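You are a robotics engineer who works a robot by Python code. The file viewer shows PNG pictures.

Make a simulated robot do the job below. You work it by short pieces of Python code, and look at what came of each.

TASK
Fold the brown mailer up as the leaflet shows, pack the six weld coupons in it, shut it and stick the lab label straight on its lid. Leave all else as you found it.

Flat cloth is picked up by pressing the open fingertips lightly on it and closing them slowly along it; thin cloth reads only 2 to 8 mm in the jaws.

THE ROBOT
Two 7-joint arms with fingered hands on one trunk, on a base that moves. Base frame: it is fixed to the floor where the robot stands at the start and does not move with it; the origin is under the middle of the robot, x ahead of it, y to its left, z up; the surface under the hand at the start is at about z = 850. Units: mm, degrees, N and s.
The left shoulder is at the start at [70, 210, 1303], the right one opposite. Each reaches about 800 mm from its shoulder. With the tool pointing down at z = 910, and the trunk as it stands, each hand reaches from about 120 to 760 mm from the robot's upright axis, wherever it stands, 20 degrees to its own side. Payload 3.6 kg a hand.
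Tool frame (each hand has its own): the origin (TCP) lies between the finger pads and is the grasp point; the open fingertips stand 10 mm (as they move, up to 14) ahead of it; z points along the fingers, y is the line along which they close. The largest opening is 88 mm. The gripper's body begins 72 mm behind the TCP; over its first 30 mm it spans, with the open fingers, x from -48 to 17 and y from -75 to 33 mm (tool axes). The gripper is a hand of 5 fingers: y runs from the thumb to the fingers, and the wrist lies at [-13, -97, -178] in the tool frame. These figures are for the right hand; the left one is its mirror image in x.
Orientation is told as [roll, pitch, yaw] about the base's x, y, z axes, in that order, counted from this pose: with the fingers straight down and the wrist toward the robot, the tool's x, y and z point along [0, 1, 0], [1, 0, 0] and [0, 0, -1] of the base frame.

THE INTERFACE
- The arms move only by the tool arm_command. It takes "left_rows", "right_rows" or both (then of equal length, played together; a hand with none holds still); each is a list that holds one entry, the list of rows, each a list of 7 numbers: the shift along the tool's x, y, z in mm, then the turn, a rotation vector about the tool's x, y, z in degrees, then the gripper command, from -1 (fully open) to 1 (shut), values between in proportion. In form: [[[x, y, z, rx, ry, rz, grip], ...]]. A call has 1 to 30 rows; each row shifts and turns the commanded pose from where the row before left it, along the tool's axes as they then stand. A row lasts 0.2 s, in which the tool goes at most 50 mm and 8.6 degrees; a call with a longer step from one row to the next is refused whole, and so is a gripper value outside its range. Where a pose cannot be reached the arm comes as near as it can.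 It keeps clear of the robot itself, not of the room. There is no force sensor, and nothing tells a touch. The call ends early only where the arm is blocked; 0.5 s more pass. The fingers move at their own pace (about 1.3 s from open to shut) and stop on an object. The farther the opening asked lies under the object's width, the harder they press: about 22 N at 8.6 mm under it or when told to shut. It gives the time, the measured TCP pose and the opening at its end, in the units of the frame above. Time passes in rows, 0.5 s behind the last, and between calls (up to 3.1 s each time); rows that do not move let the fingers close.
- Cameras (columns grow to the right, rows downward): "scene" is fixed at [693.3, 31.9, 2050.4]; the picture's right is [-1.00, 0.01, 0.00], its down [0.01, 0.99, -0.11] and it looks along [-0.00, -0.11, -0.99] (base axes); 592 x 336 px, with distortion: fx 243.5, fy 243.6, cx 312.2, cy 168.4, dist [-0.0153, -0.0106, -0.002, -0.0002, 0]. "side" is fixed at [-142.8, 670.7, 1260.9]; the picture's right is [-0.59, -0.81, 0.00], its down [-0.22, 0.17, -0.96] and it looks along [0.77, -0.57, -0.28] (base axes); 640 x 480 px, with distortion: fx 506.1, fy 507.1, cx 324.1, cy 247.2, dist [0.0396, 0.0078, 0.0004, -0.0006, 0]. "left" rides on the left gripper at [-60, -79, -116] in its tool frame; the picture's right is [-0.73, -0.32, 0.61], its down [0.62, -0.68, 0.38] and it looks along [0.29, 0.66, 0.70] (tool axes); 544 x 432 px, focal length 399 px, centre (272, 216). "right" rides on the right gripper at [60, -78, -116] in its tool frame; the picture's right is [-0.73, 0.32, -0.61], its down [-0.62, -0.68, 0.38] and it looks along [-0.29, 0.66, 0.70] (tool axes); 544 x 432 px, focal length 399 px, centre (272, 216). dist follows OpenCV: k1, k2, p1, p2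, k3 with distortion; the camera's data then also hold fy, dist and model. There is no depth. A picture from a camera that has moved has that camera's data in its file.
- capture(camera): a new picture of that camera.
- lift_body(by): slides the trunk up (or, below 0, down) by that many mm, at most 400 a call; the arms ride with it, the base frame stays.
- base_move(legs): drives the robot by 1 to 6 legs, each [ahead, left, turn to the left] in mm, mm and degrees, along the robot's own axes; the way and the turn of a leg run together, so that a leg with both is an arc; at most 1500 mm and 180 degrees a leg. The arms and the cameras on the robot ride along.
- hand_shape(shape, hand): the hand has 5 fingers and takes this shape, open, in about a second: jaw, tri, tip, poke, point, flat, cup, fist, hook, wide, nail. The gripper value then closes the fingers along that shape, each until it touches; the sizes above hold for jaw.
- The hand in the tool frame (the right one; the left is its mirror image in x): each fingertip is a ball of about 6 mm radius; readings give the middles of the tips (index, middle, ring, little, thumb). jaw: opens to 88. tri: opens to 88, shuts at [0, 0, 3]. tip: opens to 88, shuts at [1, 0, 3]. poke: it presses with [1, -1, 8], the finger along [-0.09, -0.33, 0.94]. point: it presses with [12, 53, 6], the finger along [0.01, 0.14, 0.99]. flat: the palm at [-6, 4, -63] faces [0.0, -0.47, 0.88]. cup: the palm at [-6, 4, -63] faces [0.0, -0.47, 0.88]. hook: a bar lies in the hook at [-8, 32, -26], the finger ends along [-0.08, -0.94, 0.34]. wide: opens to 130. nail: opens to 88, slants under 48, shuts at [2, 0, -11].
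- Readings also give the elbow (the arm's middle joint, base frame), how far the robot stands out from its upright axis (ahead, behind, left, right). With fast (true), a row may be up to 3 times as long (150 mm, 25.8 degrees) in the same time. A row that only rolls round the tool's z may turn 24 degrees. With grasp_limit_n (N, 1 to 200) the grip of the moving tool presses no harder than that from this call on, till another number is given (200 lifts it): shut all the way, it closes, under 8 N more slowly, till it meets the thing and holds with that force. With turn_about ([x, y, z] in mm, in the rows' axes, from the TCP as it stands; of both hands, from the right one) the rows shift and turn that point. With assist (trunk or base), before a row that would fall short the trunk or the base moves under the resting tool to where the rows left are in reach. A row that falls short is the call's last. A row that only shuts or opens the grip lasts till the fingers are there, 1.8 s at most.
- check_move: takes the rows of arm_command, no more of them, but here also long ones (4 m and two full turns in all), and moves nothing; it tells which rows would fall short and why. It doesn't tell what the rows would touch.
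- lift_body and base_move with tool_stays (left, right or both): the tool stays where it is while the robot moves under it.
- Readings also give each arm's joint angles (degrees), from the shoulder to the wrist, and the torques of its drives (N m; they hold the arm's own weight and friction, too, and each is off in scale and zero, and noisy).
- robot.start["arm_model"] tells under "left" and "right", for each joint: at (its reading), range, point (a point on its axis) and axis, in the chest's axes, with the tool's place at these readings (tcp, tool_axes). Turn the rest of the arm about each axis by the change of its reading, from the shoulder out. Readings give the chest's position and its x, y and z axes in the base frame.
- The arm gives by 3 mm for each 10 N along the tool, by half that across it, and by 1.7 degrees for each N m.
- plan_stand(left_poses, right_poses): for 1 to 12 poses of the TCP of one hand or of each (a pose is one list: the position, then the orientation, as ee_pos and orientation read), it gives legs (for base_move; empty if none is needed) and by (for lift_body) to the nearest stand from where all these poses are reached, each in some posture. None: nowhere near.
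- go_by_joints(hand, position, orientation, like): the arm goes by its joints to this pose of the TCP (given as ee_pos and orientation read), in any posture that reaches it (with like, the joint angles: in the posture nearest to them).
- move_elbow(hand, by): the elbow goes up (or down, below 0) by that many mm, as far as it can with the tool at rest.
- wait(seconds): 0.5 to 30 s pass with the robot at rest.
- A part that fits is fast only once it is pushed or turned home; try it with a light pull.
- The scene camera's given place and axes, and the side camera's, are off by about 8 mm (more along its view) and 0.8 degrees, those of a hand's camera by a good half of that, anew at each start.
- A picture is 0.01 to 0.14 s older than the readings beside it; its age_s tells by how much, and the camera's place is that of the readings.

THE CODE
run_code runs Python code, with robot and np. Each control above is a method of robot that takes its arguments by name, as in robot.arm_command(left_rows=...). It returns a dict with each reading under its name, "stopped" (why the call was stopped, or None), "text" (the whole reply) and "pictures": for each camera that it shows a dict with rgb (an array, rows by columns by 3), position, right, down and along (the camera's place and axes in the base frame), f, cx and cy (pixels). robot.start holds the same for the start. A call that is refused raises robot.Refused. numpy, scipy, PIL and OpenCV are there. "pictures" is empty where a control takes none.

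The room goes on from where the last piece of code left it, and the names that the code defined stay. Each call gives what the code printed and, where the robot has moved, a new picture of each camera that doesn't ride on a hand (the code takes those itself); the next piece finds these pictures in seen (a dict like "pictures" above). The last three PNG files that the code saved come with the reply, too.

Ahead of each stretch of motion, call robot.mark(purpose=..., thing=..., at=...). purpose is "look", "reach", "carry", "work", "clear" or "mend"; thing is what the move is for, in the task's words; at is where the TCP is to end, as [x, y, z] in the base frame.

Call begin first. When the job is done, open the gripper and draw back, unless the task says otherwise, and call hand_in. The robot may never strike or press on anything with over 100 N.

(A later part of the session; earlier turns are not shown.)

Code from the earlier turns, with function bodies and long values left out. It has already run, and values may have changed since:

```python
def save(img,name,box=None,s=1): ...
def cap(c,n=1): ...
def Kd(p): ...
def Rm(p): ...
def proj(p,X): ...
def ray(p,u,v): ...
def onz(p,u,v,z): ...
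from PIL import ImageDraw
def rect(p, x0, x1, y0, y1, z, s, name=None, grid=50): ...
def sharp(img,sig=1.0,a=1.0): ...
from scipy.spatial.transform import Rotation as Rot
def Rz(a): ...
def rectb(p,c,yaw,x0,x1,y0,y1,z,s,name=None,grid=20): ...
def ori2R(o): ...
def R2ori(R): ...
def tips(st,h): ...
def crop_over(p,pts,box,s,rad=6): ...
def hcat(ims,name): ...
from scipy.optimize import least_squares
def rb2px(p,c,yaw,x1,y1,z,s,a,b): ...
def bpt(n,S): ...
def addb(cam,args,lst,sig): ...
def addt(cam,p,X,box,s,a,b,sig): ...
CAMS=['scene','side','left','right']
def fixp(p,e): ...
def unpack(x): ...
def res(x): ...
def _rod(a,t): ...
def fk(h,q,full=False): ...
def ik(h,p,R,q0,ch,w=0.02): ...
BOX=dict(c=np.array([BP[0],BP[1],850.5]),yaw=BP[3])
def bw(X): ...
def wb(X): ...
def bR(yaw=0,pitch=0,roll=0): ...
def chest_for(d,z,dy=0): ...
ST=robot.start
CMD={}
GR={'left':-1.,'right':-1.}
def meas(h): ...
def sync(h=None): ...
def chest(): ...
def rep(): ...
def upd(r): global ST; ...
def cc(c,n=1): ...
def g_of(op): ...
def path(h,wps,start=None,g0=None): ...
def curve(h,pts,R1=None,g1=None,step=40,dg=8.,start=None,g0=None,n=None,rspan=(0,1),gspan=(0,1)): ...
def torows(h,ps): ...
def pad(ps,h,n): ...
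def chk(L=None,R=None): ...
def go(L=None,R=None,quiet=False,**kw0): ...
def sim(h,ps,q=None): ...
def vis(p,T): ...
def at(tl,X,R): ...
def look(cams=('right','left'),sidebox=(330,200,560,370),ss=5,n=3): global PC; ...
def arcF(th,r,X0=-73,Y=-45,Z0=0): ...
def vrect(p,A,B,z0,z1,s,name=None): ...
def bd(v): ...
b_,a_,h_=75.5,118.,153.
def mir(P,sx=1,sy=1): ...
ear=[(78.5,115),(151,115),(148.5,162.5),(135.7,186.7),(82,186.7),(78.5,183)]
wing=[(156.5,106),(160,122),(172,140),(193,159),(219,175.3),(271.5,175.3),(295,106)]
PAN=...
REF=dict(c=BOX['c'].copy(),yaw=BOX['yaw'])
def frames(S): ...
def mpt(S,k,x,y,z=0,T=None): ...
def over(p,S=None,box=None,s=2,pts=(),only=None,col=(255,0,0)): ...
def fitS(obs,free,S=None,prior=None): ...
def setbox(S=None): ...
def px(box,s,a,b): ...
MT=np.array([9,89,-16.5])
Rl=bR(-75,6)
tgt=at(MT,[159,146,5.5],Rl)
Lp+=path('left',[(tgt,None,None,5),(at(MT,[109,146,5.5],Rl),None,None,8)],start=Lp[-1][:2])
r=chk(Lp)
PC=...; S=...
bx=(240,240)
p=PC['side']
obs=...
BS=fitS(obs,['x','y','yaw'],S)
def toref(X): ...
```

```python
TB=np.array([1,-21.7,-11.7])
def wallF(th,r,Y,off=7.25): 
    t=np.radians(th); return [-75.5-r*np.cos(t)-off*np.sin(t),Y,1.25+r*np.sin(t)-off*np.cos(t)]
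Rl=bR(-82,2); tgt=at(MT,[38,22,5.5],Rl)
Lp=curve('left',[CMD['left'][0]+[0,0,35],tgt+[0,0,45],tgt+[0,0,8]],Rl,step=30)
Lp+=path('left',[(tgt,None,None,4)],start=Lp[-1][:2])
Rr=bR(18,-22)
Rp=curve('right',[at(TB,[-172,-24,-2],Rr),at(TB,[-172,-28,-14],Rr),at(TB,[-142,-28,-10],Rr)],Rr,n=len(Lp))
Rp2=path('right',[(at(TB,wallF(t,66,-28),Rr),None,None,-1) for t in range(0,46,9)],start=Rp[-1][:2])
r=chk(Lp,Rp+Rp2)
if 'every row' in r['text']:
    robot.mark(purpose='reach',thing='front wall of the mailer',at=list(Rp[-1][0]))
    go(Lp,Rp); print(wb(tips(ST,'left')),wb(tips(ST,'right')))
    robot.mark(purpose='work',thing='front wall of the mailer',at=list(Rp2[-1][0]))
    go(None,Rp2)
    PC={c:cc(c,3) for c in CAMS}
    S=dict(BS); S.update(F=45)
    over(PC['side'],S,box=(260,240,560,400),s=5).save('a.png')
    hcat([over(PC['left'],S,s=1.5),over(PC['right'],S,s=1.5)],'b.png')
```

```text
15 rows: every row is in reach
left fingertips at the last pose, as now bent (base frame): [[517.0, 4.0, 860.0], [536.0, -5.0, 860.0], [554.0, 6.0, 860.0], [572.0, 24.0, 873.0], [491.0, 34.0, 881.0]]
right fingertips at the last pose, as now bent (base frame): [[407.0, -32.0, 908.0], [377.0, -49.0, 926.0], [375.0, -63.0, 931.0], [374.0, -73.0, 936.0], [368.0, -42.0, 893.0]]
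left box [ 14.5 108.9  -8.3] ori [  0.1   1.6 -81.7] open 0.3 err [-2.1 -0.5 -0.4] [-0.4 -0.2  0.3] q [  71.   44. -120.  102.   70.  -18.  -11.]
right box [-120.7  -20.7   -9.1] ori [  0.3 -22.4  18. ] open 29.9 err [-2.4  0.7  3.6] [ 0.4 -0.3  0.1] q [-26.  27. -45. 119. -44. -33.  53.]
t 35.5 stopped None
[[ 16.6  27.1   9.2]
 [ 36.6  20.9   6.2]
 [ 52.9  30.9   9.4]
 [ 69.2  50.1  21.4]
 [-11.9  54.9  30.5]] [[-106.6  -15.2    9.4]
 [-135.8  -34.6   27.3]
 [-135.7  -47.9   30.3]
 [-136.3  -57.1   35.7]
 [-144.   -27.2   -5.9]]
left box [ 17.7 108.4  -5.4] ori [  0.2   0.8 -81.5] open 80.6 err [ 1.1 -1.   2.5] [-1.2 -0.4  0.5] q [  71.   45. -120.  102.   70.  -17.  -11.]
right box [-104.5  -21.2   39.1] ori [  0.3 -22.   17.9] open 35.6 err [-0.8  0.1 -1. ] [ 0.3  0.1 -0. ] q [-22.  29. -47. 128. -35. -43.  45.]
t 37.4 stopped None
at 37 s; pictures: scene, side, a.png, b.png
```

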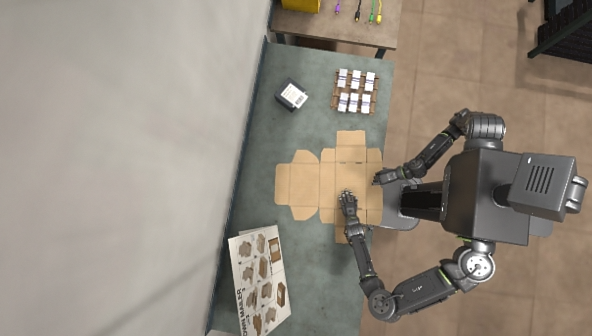

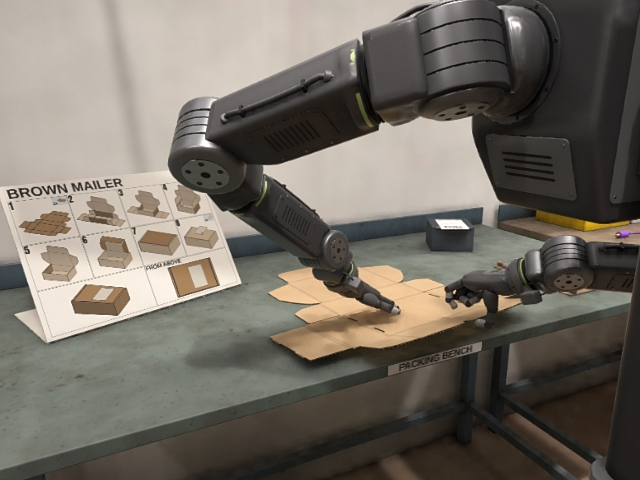

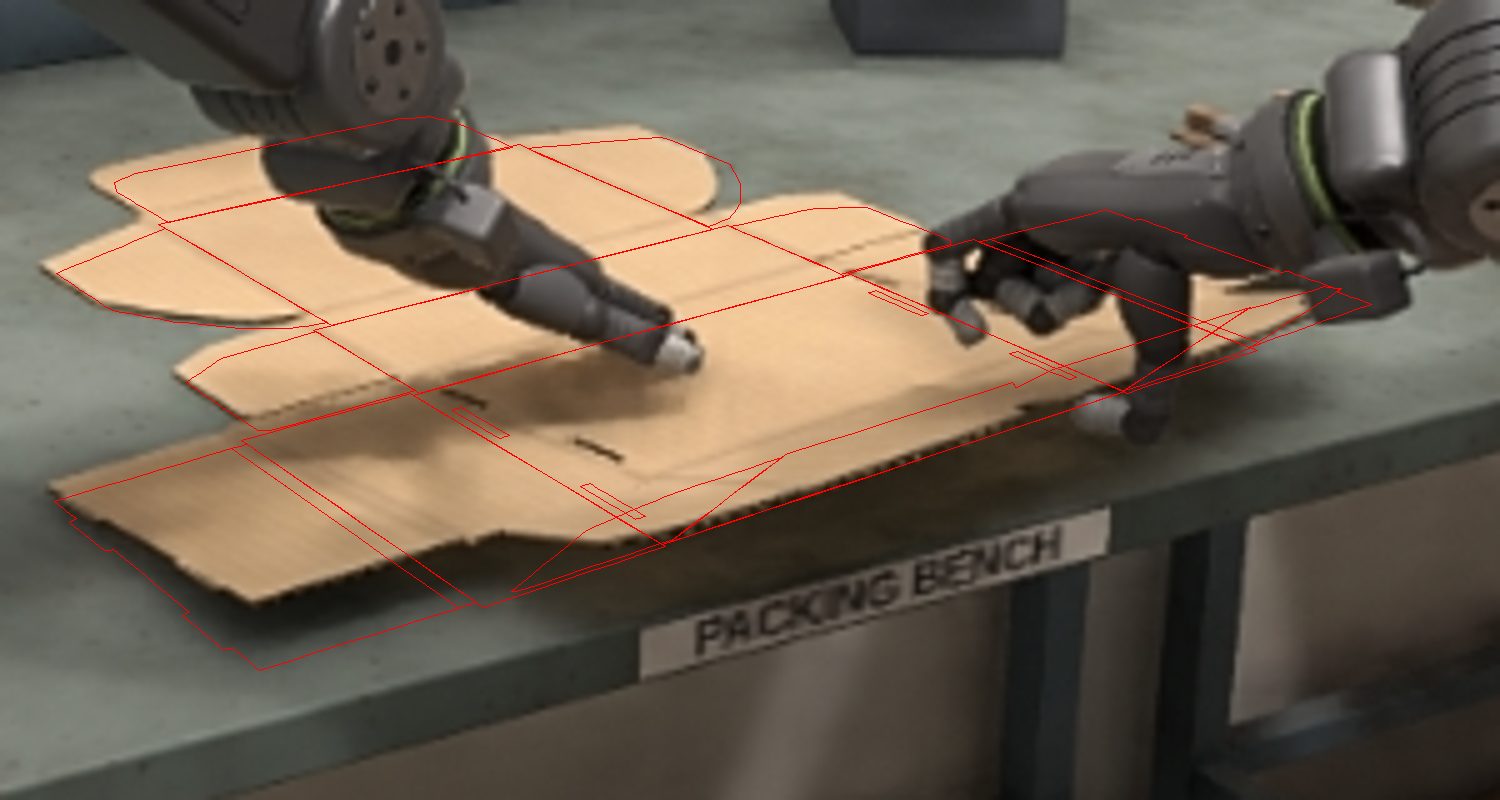

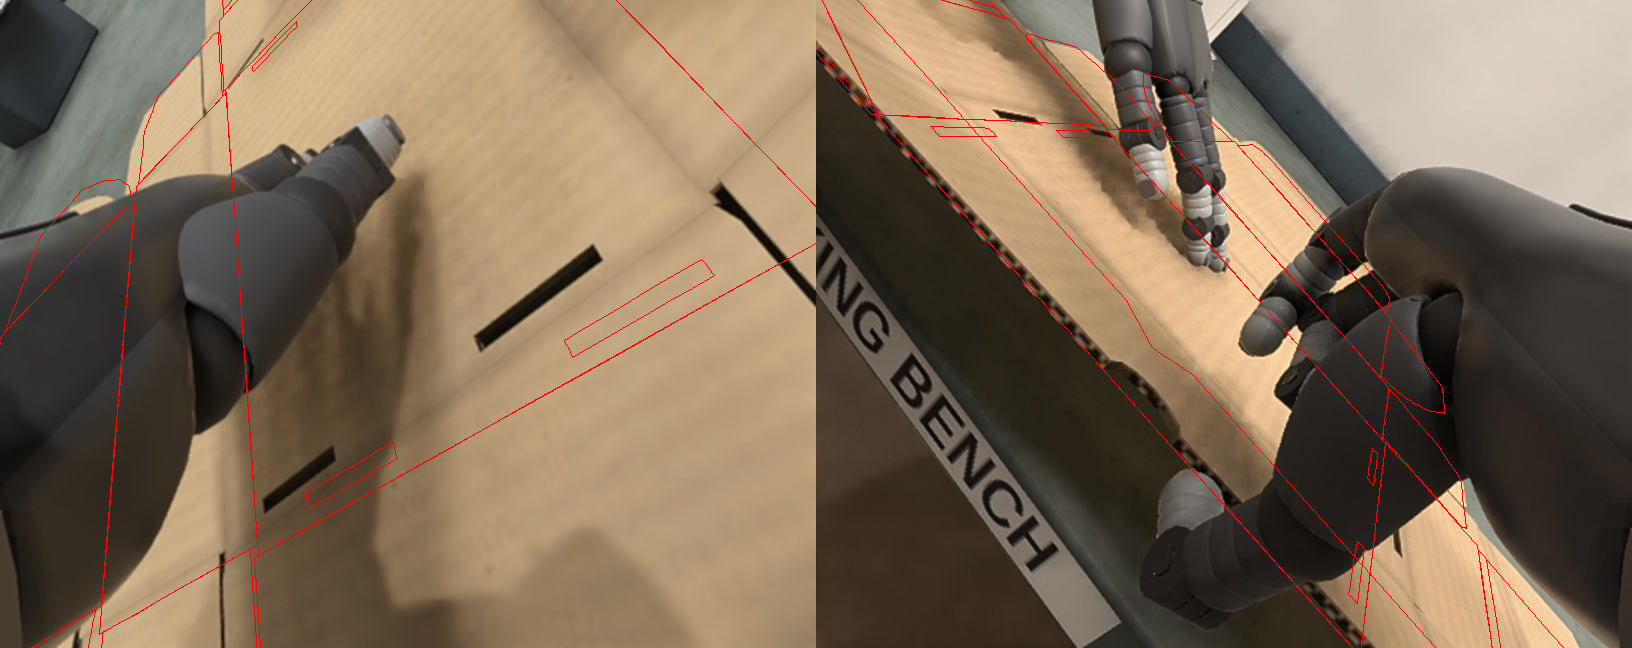

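```python
bx=(260,240); p=PC['side']; pl=PC['left']; pr=PC['right']
obs=[(p,'base',(40,111.3,1.2),px(bx,5,463,397)),(p,'base',(-40,111.3,1.2),px(bx,5,600,450)),(p,'iL',(70.6,278.5,1.2),px(bx,5,50,486)),(p,'iL',(-70.6,278.5,1.2),px(bx,5,254,600)),
(p,'wL',(271.5,175.3,1.2),px(bx,5,40,265)),(p,'eBL',(135.7,186.7,1.2),px(bx,5,174,370)),(p,'wR',(271.5,-175.3,1.2),px(bx,5,640,125)),(p,'eFL',(-135.7,186.7,1.2),px(bx,5,500,531)),(p,'eFL',(-148.5,162.5,1.2),px(bx,5,610,538)),
(pr,'base',(-40,111.3,1.2),px((0,0),1.5,1016-816,116)),(pr,'F',(-153,10,1.2),px((0,0),1.5,1117-816,361)),(pr,'F',(-153,-10,1.2),px((0,0),1.5,1183-816,437)),(pl,'base',(40,111.3,1.2),px((0,0),1.5,299,480)),(pl,'base',(-40,111.3,1.2),px((0,0),1.5,538,297))]
S=fitS(obs,['x','y','yaw','z','ry','rx','F','B','oL'],BS)
print(ST['right_fingertips'],wb(tips(ST,'right')),wb(tips(ST,'left')),ST['right_joint torques'],ST['left_joint torques'])
print('edge',wb(mpt(S,'F',-153,-28)),'hinge',wb(mpt(S,'F',-75.5,-28)),wb(mpt(S,'base',75.5,0)))
over(PC['side'],S,box=(260,240,560,400),s=5,pts=tips(ST,'right')).save('a.png')
hcat([over(PC['left'],S,s=1.5),over(PC['right'],S,s=1.5,pts=tips(ST,'right'))],'b.png')
crop_over(PC['right'],[],(180,250,340,432),6).save('c.png')
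```

```text
{'x': np.float64(-25.4), 'y': np.float64(-19.0), 'yaw': np.float64(7.9), 'z': np.float64(8.2), 'ry': np.float64(6.6), 'rx': np.float64(0.0), 'F': np.float64(13.6), 'B': np.float64(6.7), 'oL': np.float64(0.1)} res [ 1.2  0.1  0.4 -0.3  0.2 -0.2  1.   0.1  0.7 -0.3  0.6 -0.  -0.3  0.3 21.6  1.3 16.4 -3.7  0.8  0.1  0.1  0.5 -0.6 -2.8 -0.   0.2  0.1  0.3]
[[0.6, 22.8, -9.4], [-8.4, -3.3, -40.8], [-21.1, -5.9, -45.2], [-31.3, -7.3, -51.7], [1.1, -28.6, -9.4]] [[ -87.9  -15.3   56.4]
 [-119.3  -35.1   75.7]
 [-119.2  -48.4   78.7]
 [-119.6  -59.3   84.1]
 [-133.4  -29.5   37.1]] [[20.2 25.4 15.1]
 [39.7 19.5 12.2]
 [56.3 30.8 13.5]
 [72.4 50.2 25.3]
 [-8.8 54.9 34. ]] [0.0, 0.99, 0.63, 7.21, -0.48, 0.71, 0.03] [8.76, 2.25, 2.05, -0.28, -0.08, -0.84, 0.07]
edge [-132.   -35.7   44.8] hinge [-59.3 -34.2  18.1] [90.1 -3.2  0.8]
at 37 s; pictures: a.png, b.png, c.png
```

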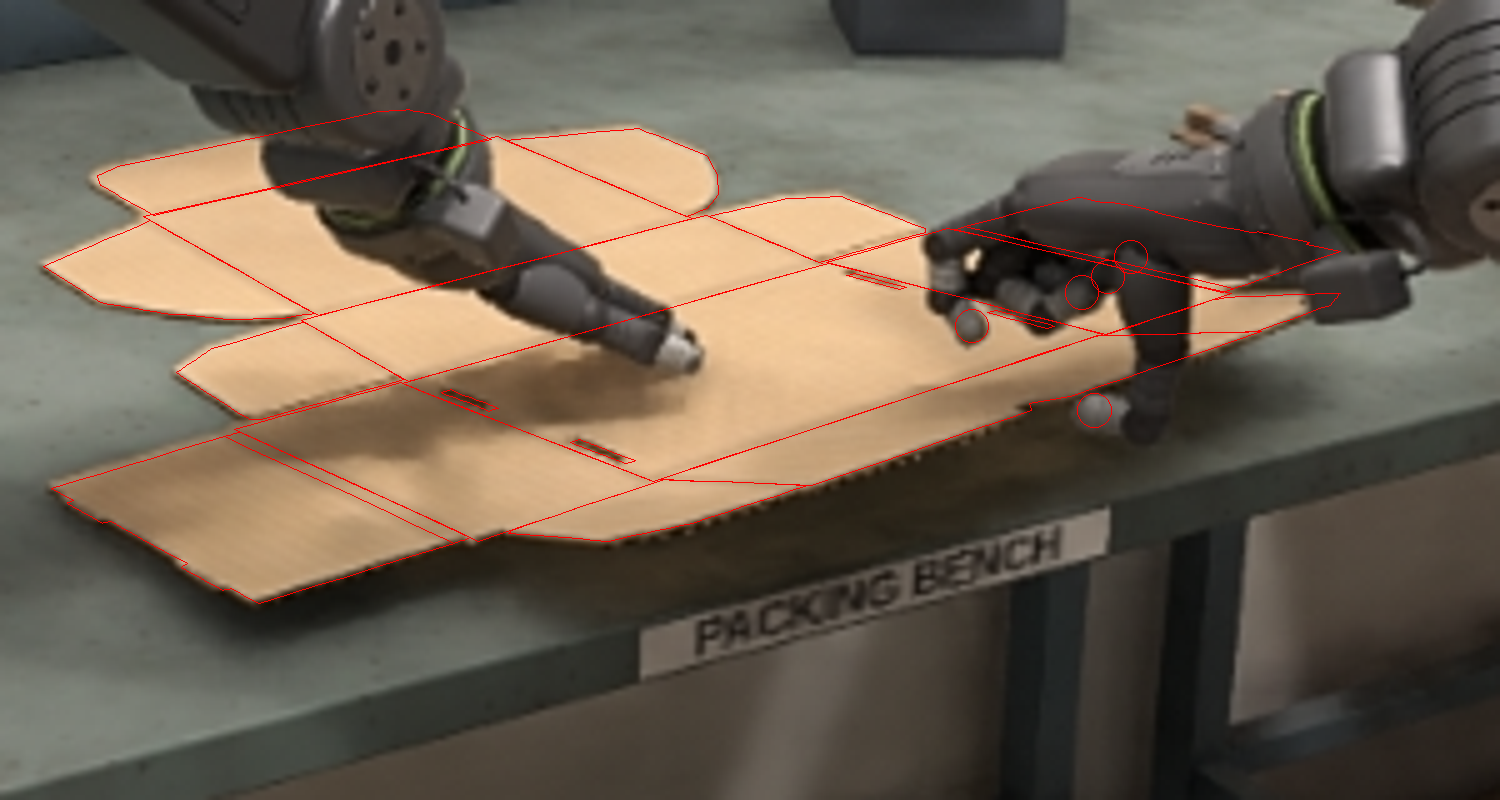

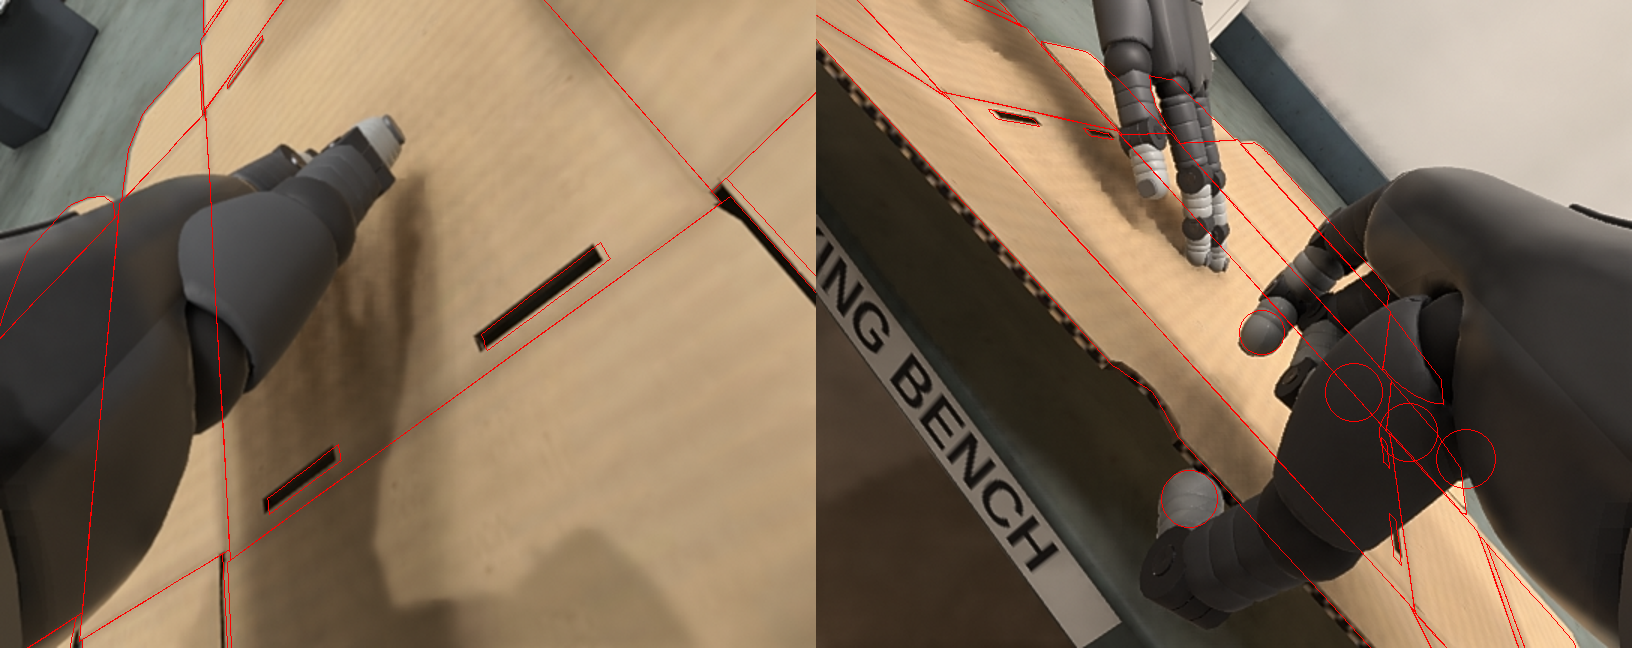

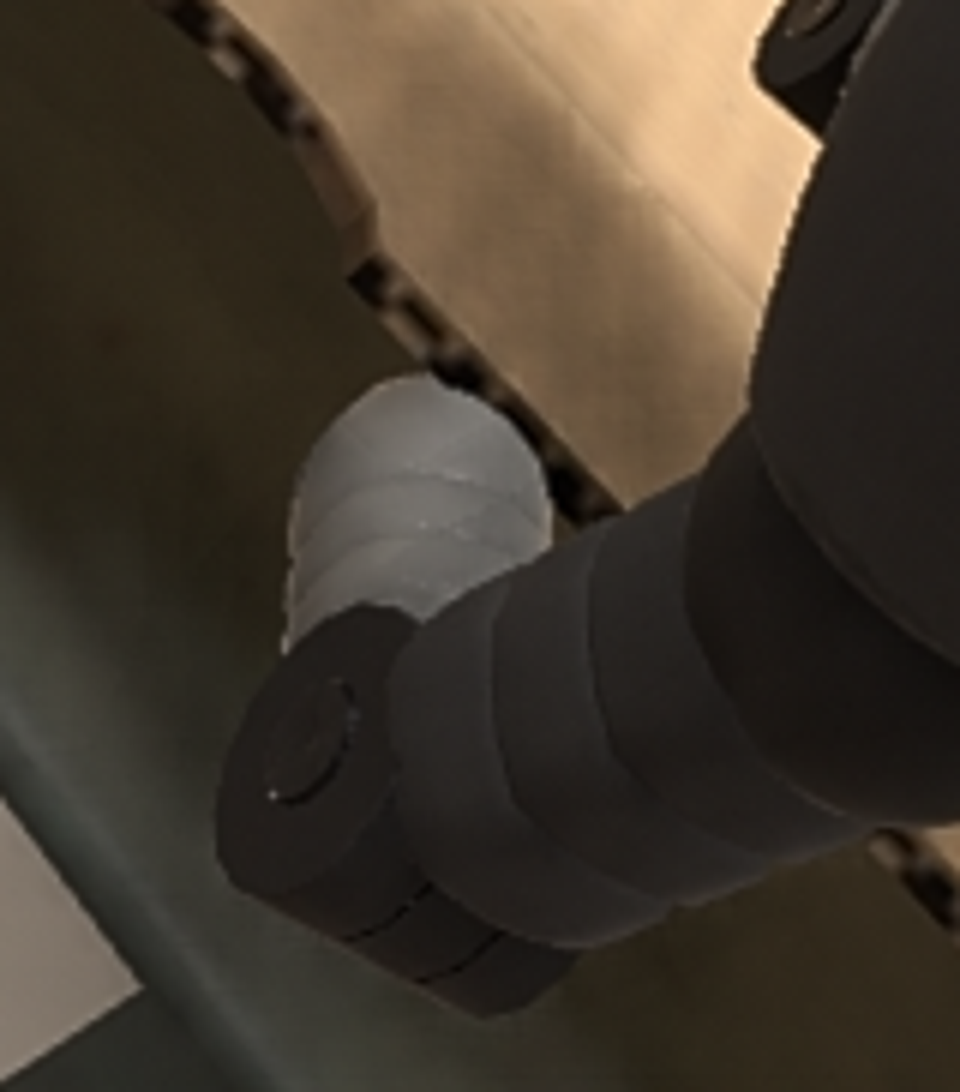

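```python
BS=S
Lp=path('left',[(CMD['left'][0]+[0,0,-10],None,None,-5)])
Rp=path('right',[(CMD['right'][0]+bd([4,0,0]),None,None,-2),(CMD['right'][0]+bd([20,0,0]),None,None,-5)])
robot.mark(purpose='work',thing='front wall of the mailer',at=list(Rp[-1][0]))
go(Lp,Rp); print(ST['right_fingertips'],wb(tips(ST,'right')),wb(tips(ST,'left')),ST['right_joint torques'],ST['left_joint torques'])
def show(S=None,bx=(260,240,560,400),s=5,n=3,new=True,scene=None):
    global PC
    if new: PC={c:cc(c,n) for c in CAMS}
    over(PC['side'],S,box=bx,s=s).save('a.png')
    hcat([over(PC['left'],S,s=1.5),over(PC['right'],S,s=1.5)],'b.png')
    if scene: over(PC['scene'],S,box=scene,s=7).save('c.png')
S=dict(BS); S.update(z=0,ry=0,B=0,F=35)
show(S)
```

```text
left box [ 16.3 108.1 -11.8] ori [  0.4  -0.1 -81.3] open 80.6 err [-0.3 -1.3  6.1] [-2.  -0.7  0.7] q [  70.   44. -120.  101.   71.  -15.  -12.]
right box [-86.1 -22.2  39.1] ori [  0.3 -22.   17.9] open 32.0 err [-2.4 -0.8 -1. ] [ 0.3  0.1 -0. ] q [-18.  28. -47. 127. -31. -44.  43.]
t 39.4 stopped None
[[1.3, 21.3, -10.4], [-8.4, -3.3, -40.8], [-21.1, -5.9, -45.2], [-31.3, -7.3, -51.7], [0.7, -26.1, -9.9]] [[ -71.4  -16.2   56.7]
 [-100.9  -36.    75.7]
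 [-100.8  -49.4   78.7]
 [-101.2  -60.3   84.1]
 [-112.8  -30.2   38.5]] [[ 19.   27.4   8.7]
 [ 39.   19.3   6.9]
 [ 55.   30.9   8.5]
 [ 71.1  50.6  20.1]
 [-10.2  55.1  28.2]] [3.42, -0.16, 1.93, 7.78, -0.75, 0.88, -0.05] [5.94, 3.55, -0.84, -0.79, -0.16, -2.03, -0.02]
at 39 s; pictures: scene, side, a.png, b.png
```

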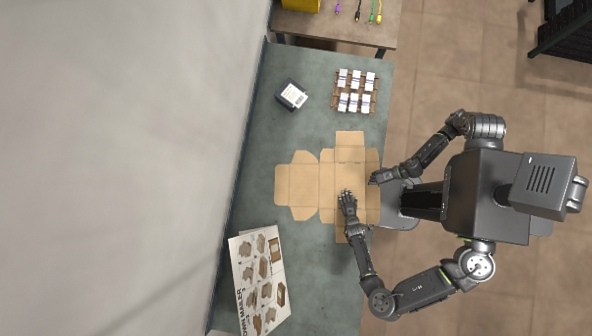

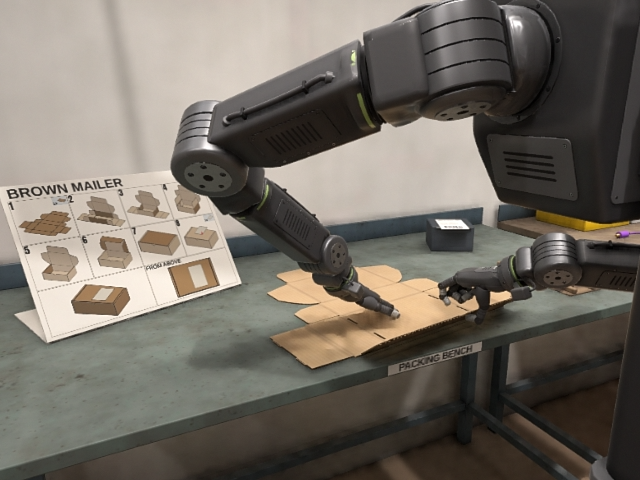

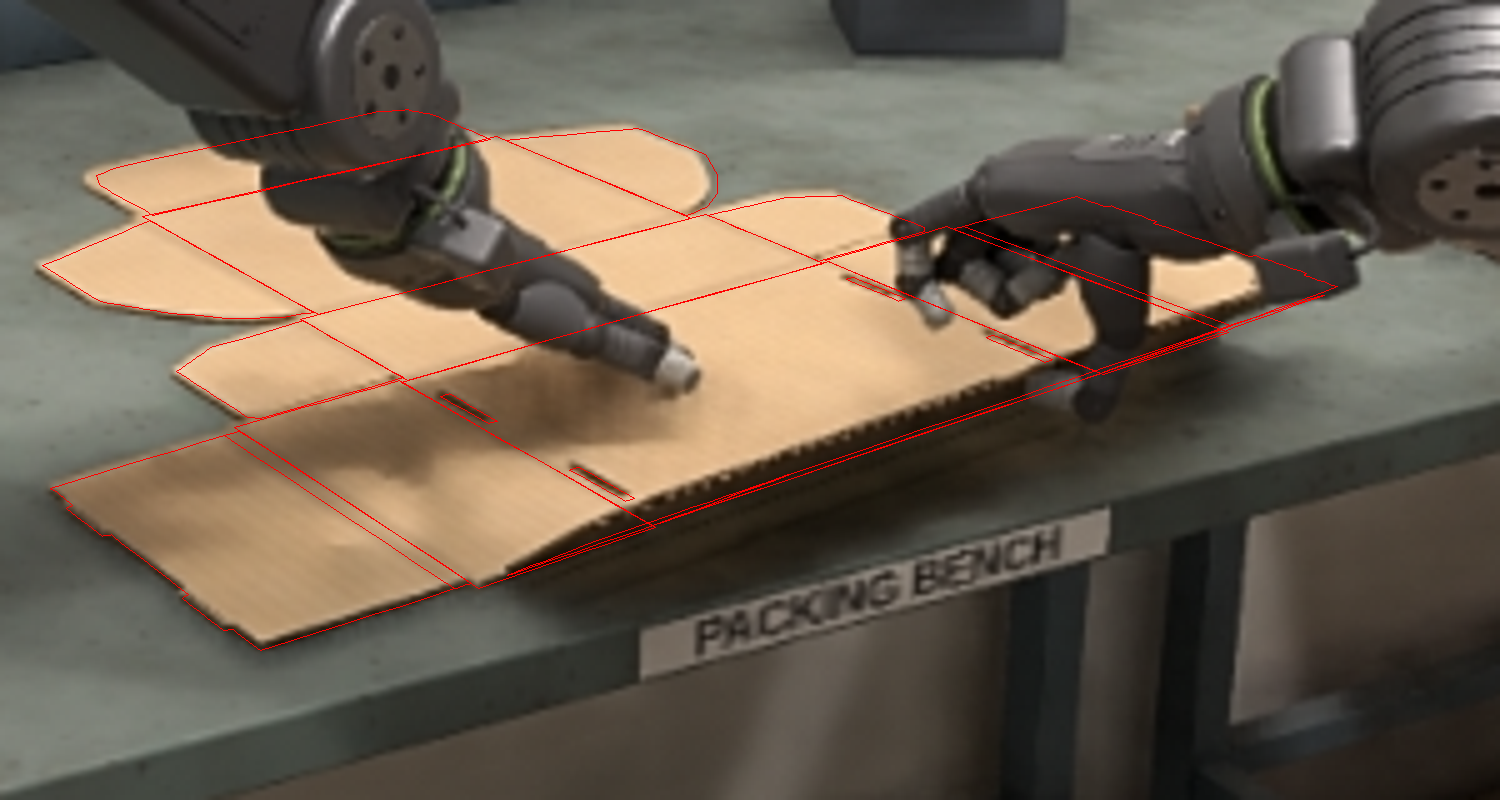

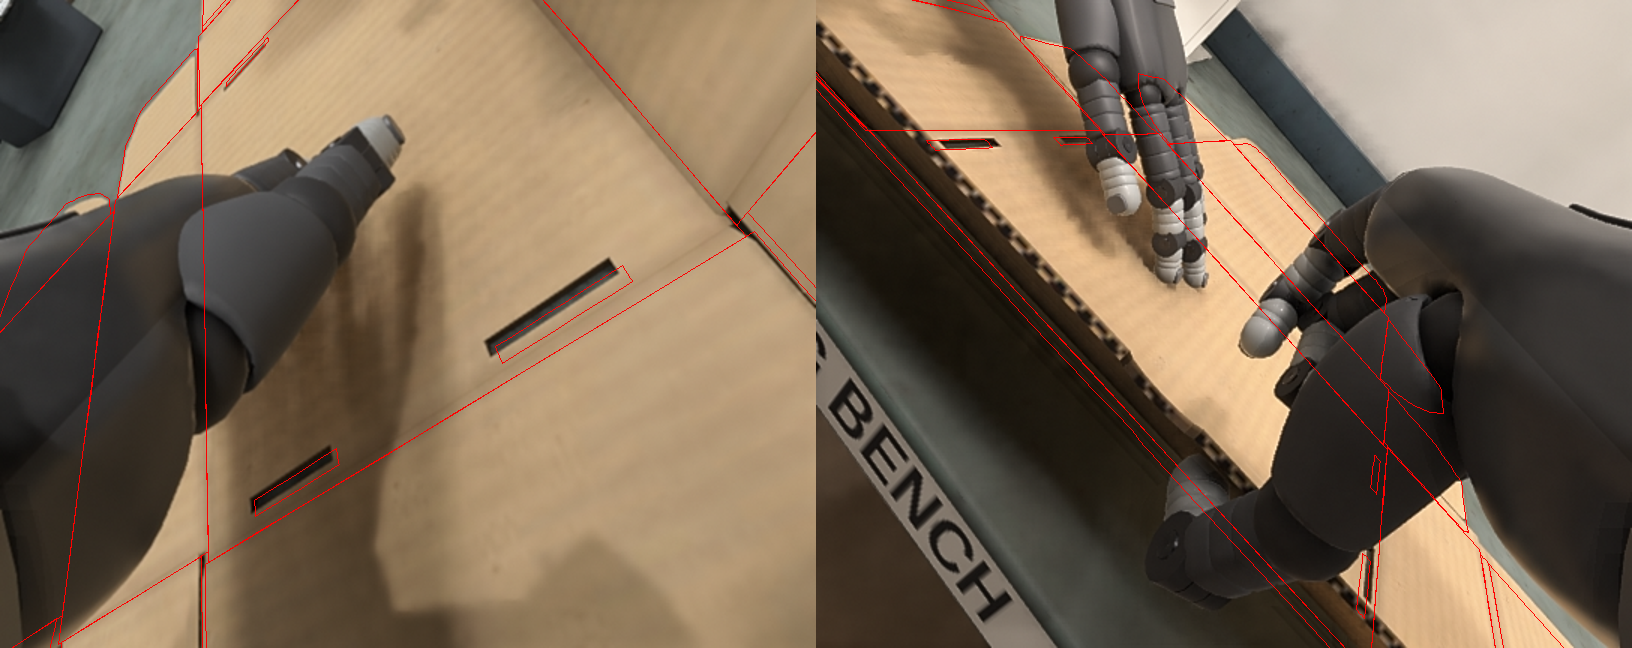

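```python
BS.update(x=-23.5,y=-19,yaw=8.1,z=0,ry=0,rx=0,B=0,F=42,oL=0); setbox()
tb=wb(CMD['right'][0]+CMD['right'][1]@TB); print(tb, wb(tips(ST,'left')))
Rp=[]
for t in range(54,115,10):
    Rr=bR(16,-22+12*max(0,(t-70))/44); Rp+=[(at(TB,wallF(t,63,tb[1]),Rr),Rr,GR['right'])]
r=chk(None,Rp)
robot.mark(purpose='work',thing='front wall of the mailer',at=list(Rp[-1][0]))
go(None,Rp); print(ST['right_fingertips'],wb(tips(ST,'right')),ST['right_joint torques'],ST['left_joint torques'])
S=dict(BS); S.update(F=108)
show(S)
```

```text
[-124.8  -20.2   42.8] [[  2.7  32.3   8.7]
 [ 22.6  23.7   6.9]
 [ 38.9  35.    8.5]
 [ 55.4  54.2  20.1]
 [-25.8  60.6  28.2]]
7 rows: every row is in reach
right fingertips at the last pose, as now bent (base frame): [[497.0, -36.0, 918.0], [471.0, -52.0, 943.0], [470.0, -65.0, 949.0], [471.0, -75.0, 954.0], [453.0, -47.0, 910.0]]
left box [  2.3 112.8 -11.6] ori [  0.4  -0.2 -82.7] open 0.1 err [-0.  -1.6  6.3] [-2.1 -0.7  0.7] q [  70.   44. -120.  101.   71.  -15.  -12.]
right box [-35.9 -14.4  54.3] ori [  0.1 -10.3  15.8] open 31.1 err [-2.2  0.3  0.3] [ 0.2 -0.3 -0.1] q [  1.  23. -48. 123.  -7. -65.  33.]
t 41.5 stopped None
[[1.3, 21.3, -10.4], [-8.4, -3.3, -40.8], [-21.1, -5.9, -45.2], [-31.3, -7.3, -51.7], [1.6, -23.9, -11.0]] [[-17.9  -8.   68.3]
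 [-43.7 -25.5  93.8]
 [-43.5 -38.6  97.7]
 [-43.1 -49.1 103.8]
 [-60.9 -19.9  60.9]] [6.21, -0.12, 3.08, 5.47, -0.67, 0.68, -0.1] [5.61, 3.94, -1.41, -1.0, -0.14, -2.33, -0.03]
at 41 s; pictures: scene, side, a.png, b.png
```

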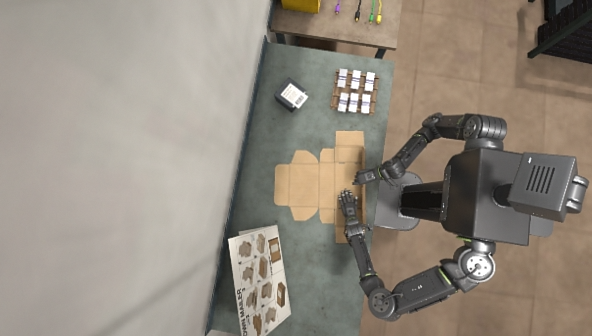

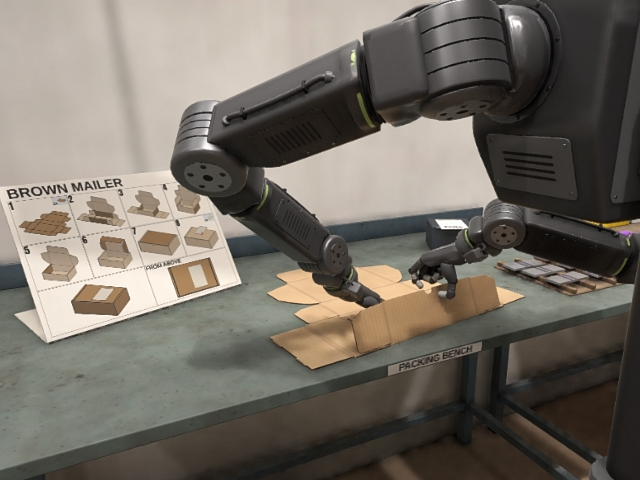

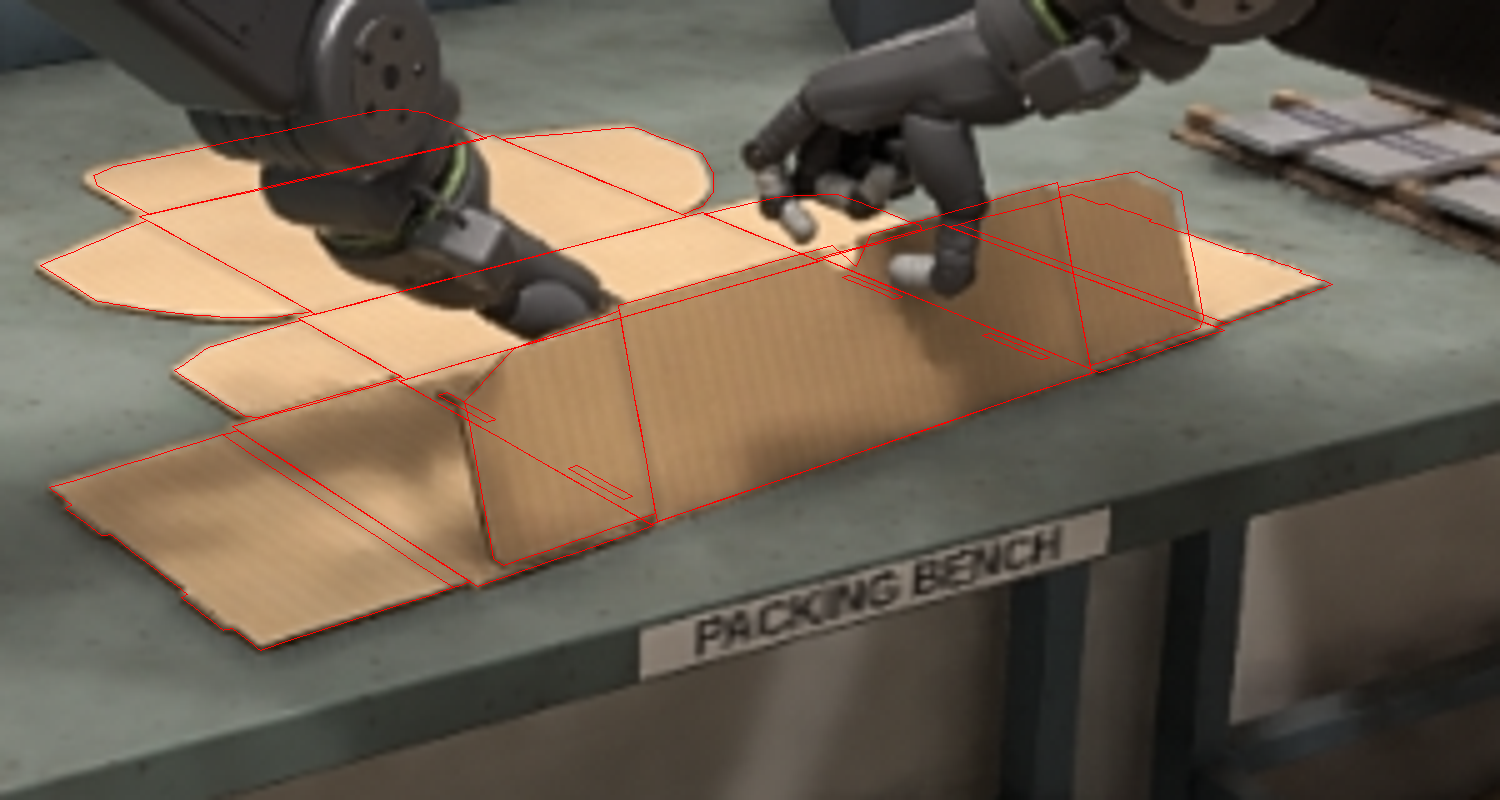

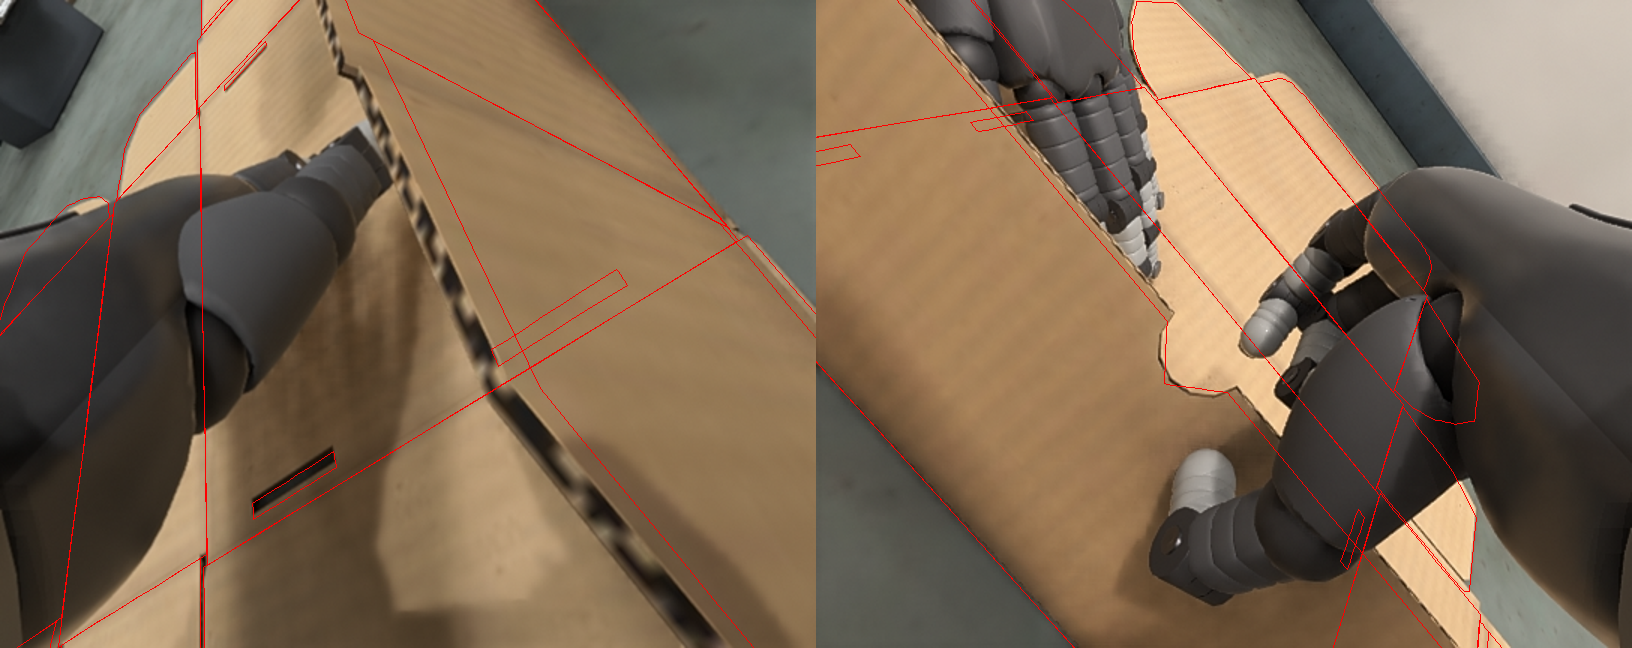

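```python
Rp=[]
for t in (104,94,84,74):
    Rr=bR(12,-10); Rp+=[(at(TB,wallF(t,63,-20),Rr),Rr,GR['right'])]
robot.mark(purpose='clear',thing='front wall of the mailer',at=list(Rp[-1][0]))
go(None,Rp); print(ST['right_fingertips'],wb(tips(ST,'right')))
S=dict(BS); S.update(F=85)
show(S)
```

```text
left box [  2.5 112.7 -11.3] ori [  0.4  -0.2 -82.7] open 0.1 err [ 0.2 -1.6  6.6] [-2.1 -0.7  0.7] q [  70.   45. -120.  101.   71.  -15.  -12.]
right box [-77.8 -15.   53.8] ori [  0.1 -10.2  12.3] open 30.3 err [-1.1  1.1  1.7] [ 0.1 -0.2  0.4] q [ -7.  24. -48. 128. -16. -66.  36.]
t 42.8 stopped None
[[1.3, 21.3, -10.4], [-8.4, -3.3, -40.8], [-21.1, -5.9, -45.2], [-31.3, -7.3, -51.7], [0.8, -21.6, -11.1]] [[ -59.4   -9.6   67.8]
 [ -86.2  -25.5   93.4]
 [ -86.8  -38.6   97.2]
 [ -87.1  -49.1  103.3]
 [-100.7  -19.2   60.9]]
at 43 s; pictures: scene, side, a.png, b.png
```

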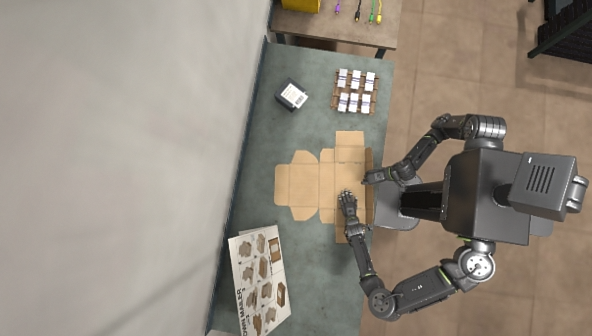

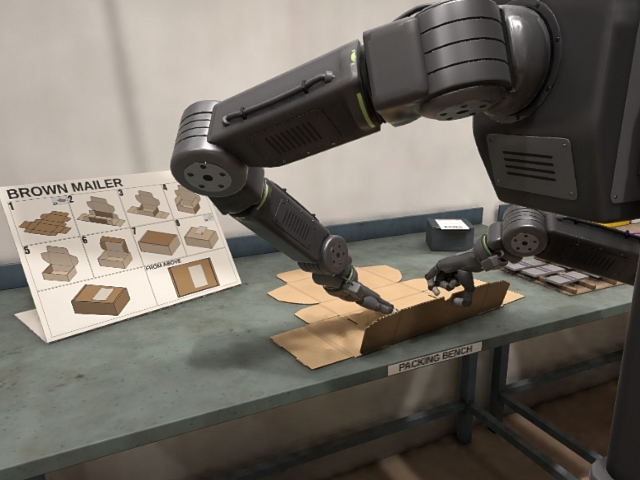

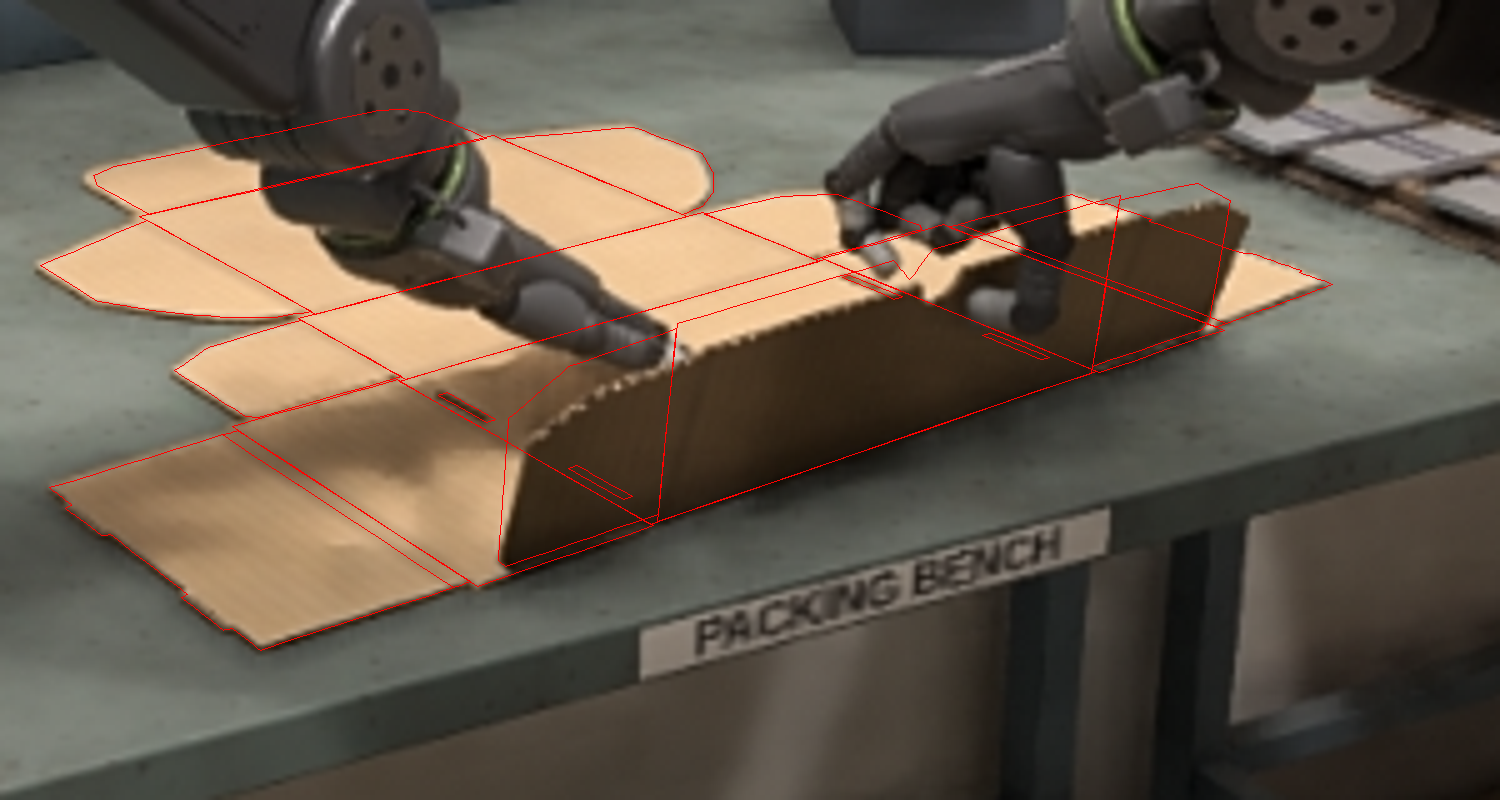

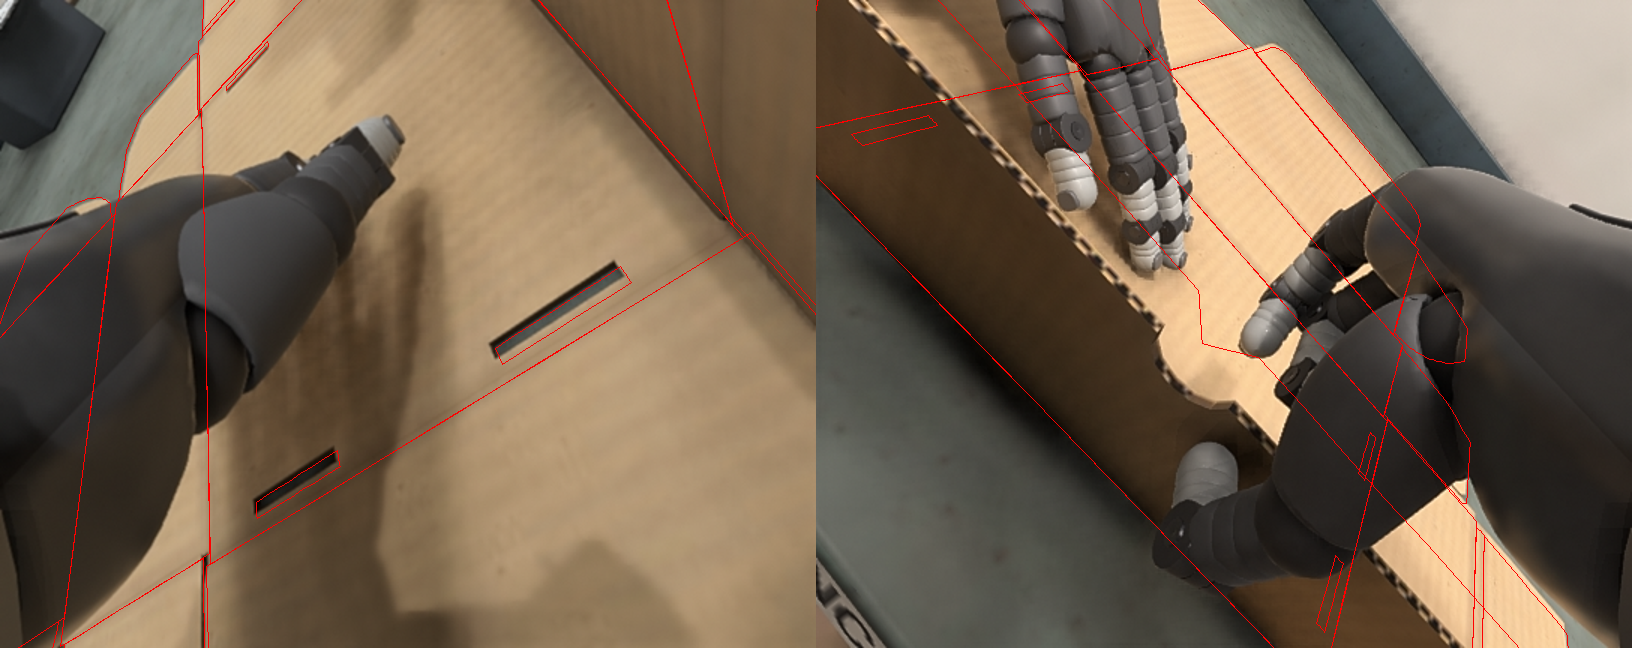

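```python
Rp=[]
for t in (66,58,50):
    Rr=bR(12,-14); Rp+=[(at(TB,wallF(t,63,-20),Rr),Rr,GR['right'])]
go(None,Rp); print(ST['right_fingertips'],wb(tips(ST,'right')))
S=dict(BS); S.update(F=60)
show(S)
```

```text
left box [  3.8 112.  -11.1] ori [  0.4  -0.3 -82.8] open 0.1 err [ 1.5 -2.3  6.8] [-2.2 -0.7  0.6] q [  70.   44. -120.  101.   71.  -15.  -12.]
right box [-99.2 -15.9  40. ] ori [ -0.1 -14.   12.2] open 30.3 err [-1.2  0.1  1.3] [-0.1 -0.   0.2] q [-13.  26. -50. 128. -25. -58.  42.]
t 43.9 stopped None
[[1.3, 21.3, -10.4], [-8.4, -3.3, -40.8], [-21.1, -5.9, -45.2], [-31.3, -7.3, -51.7], [0.8, -21.6, -11.1]] [[ -81.7  -10.8   55.2]
 [-110.2  -26.8   78.8]
 [-111.   -40.    82.5]
 [-111.7  -50.6   88.5]
 [-122.5  -20.1   45.5]]
at 44 s; pictures: scene, side, a.png, b.png
```

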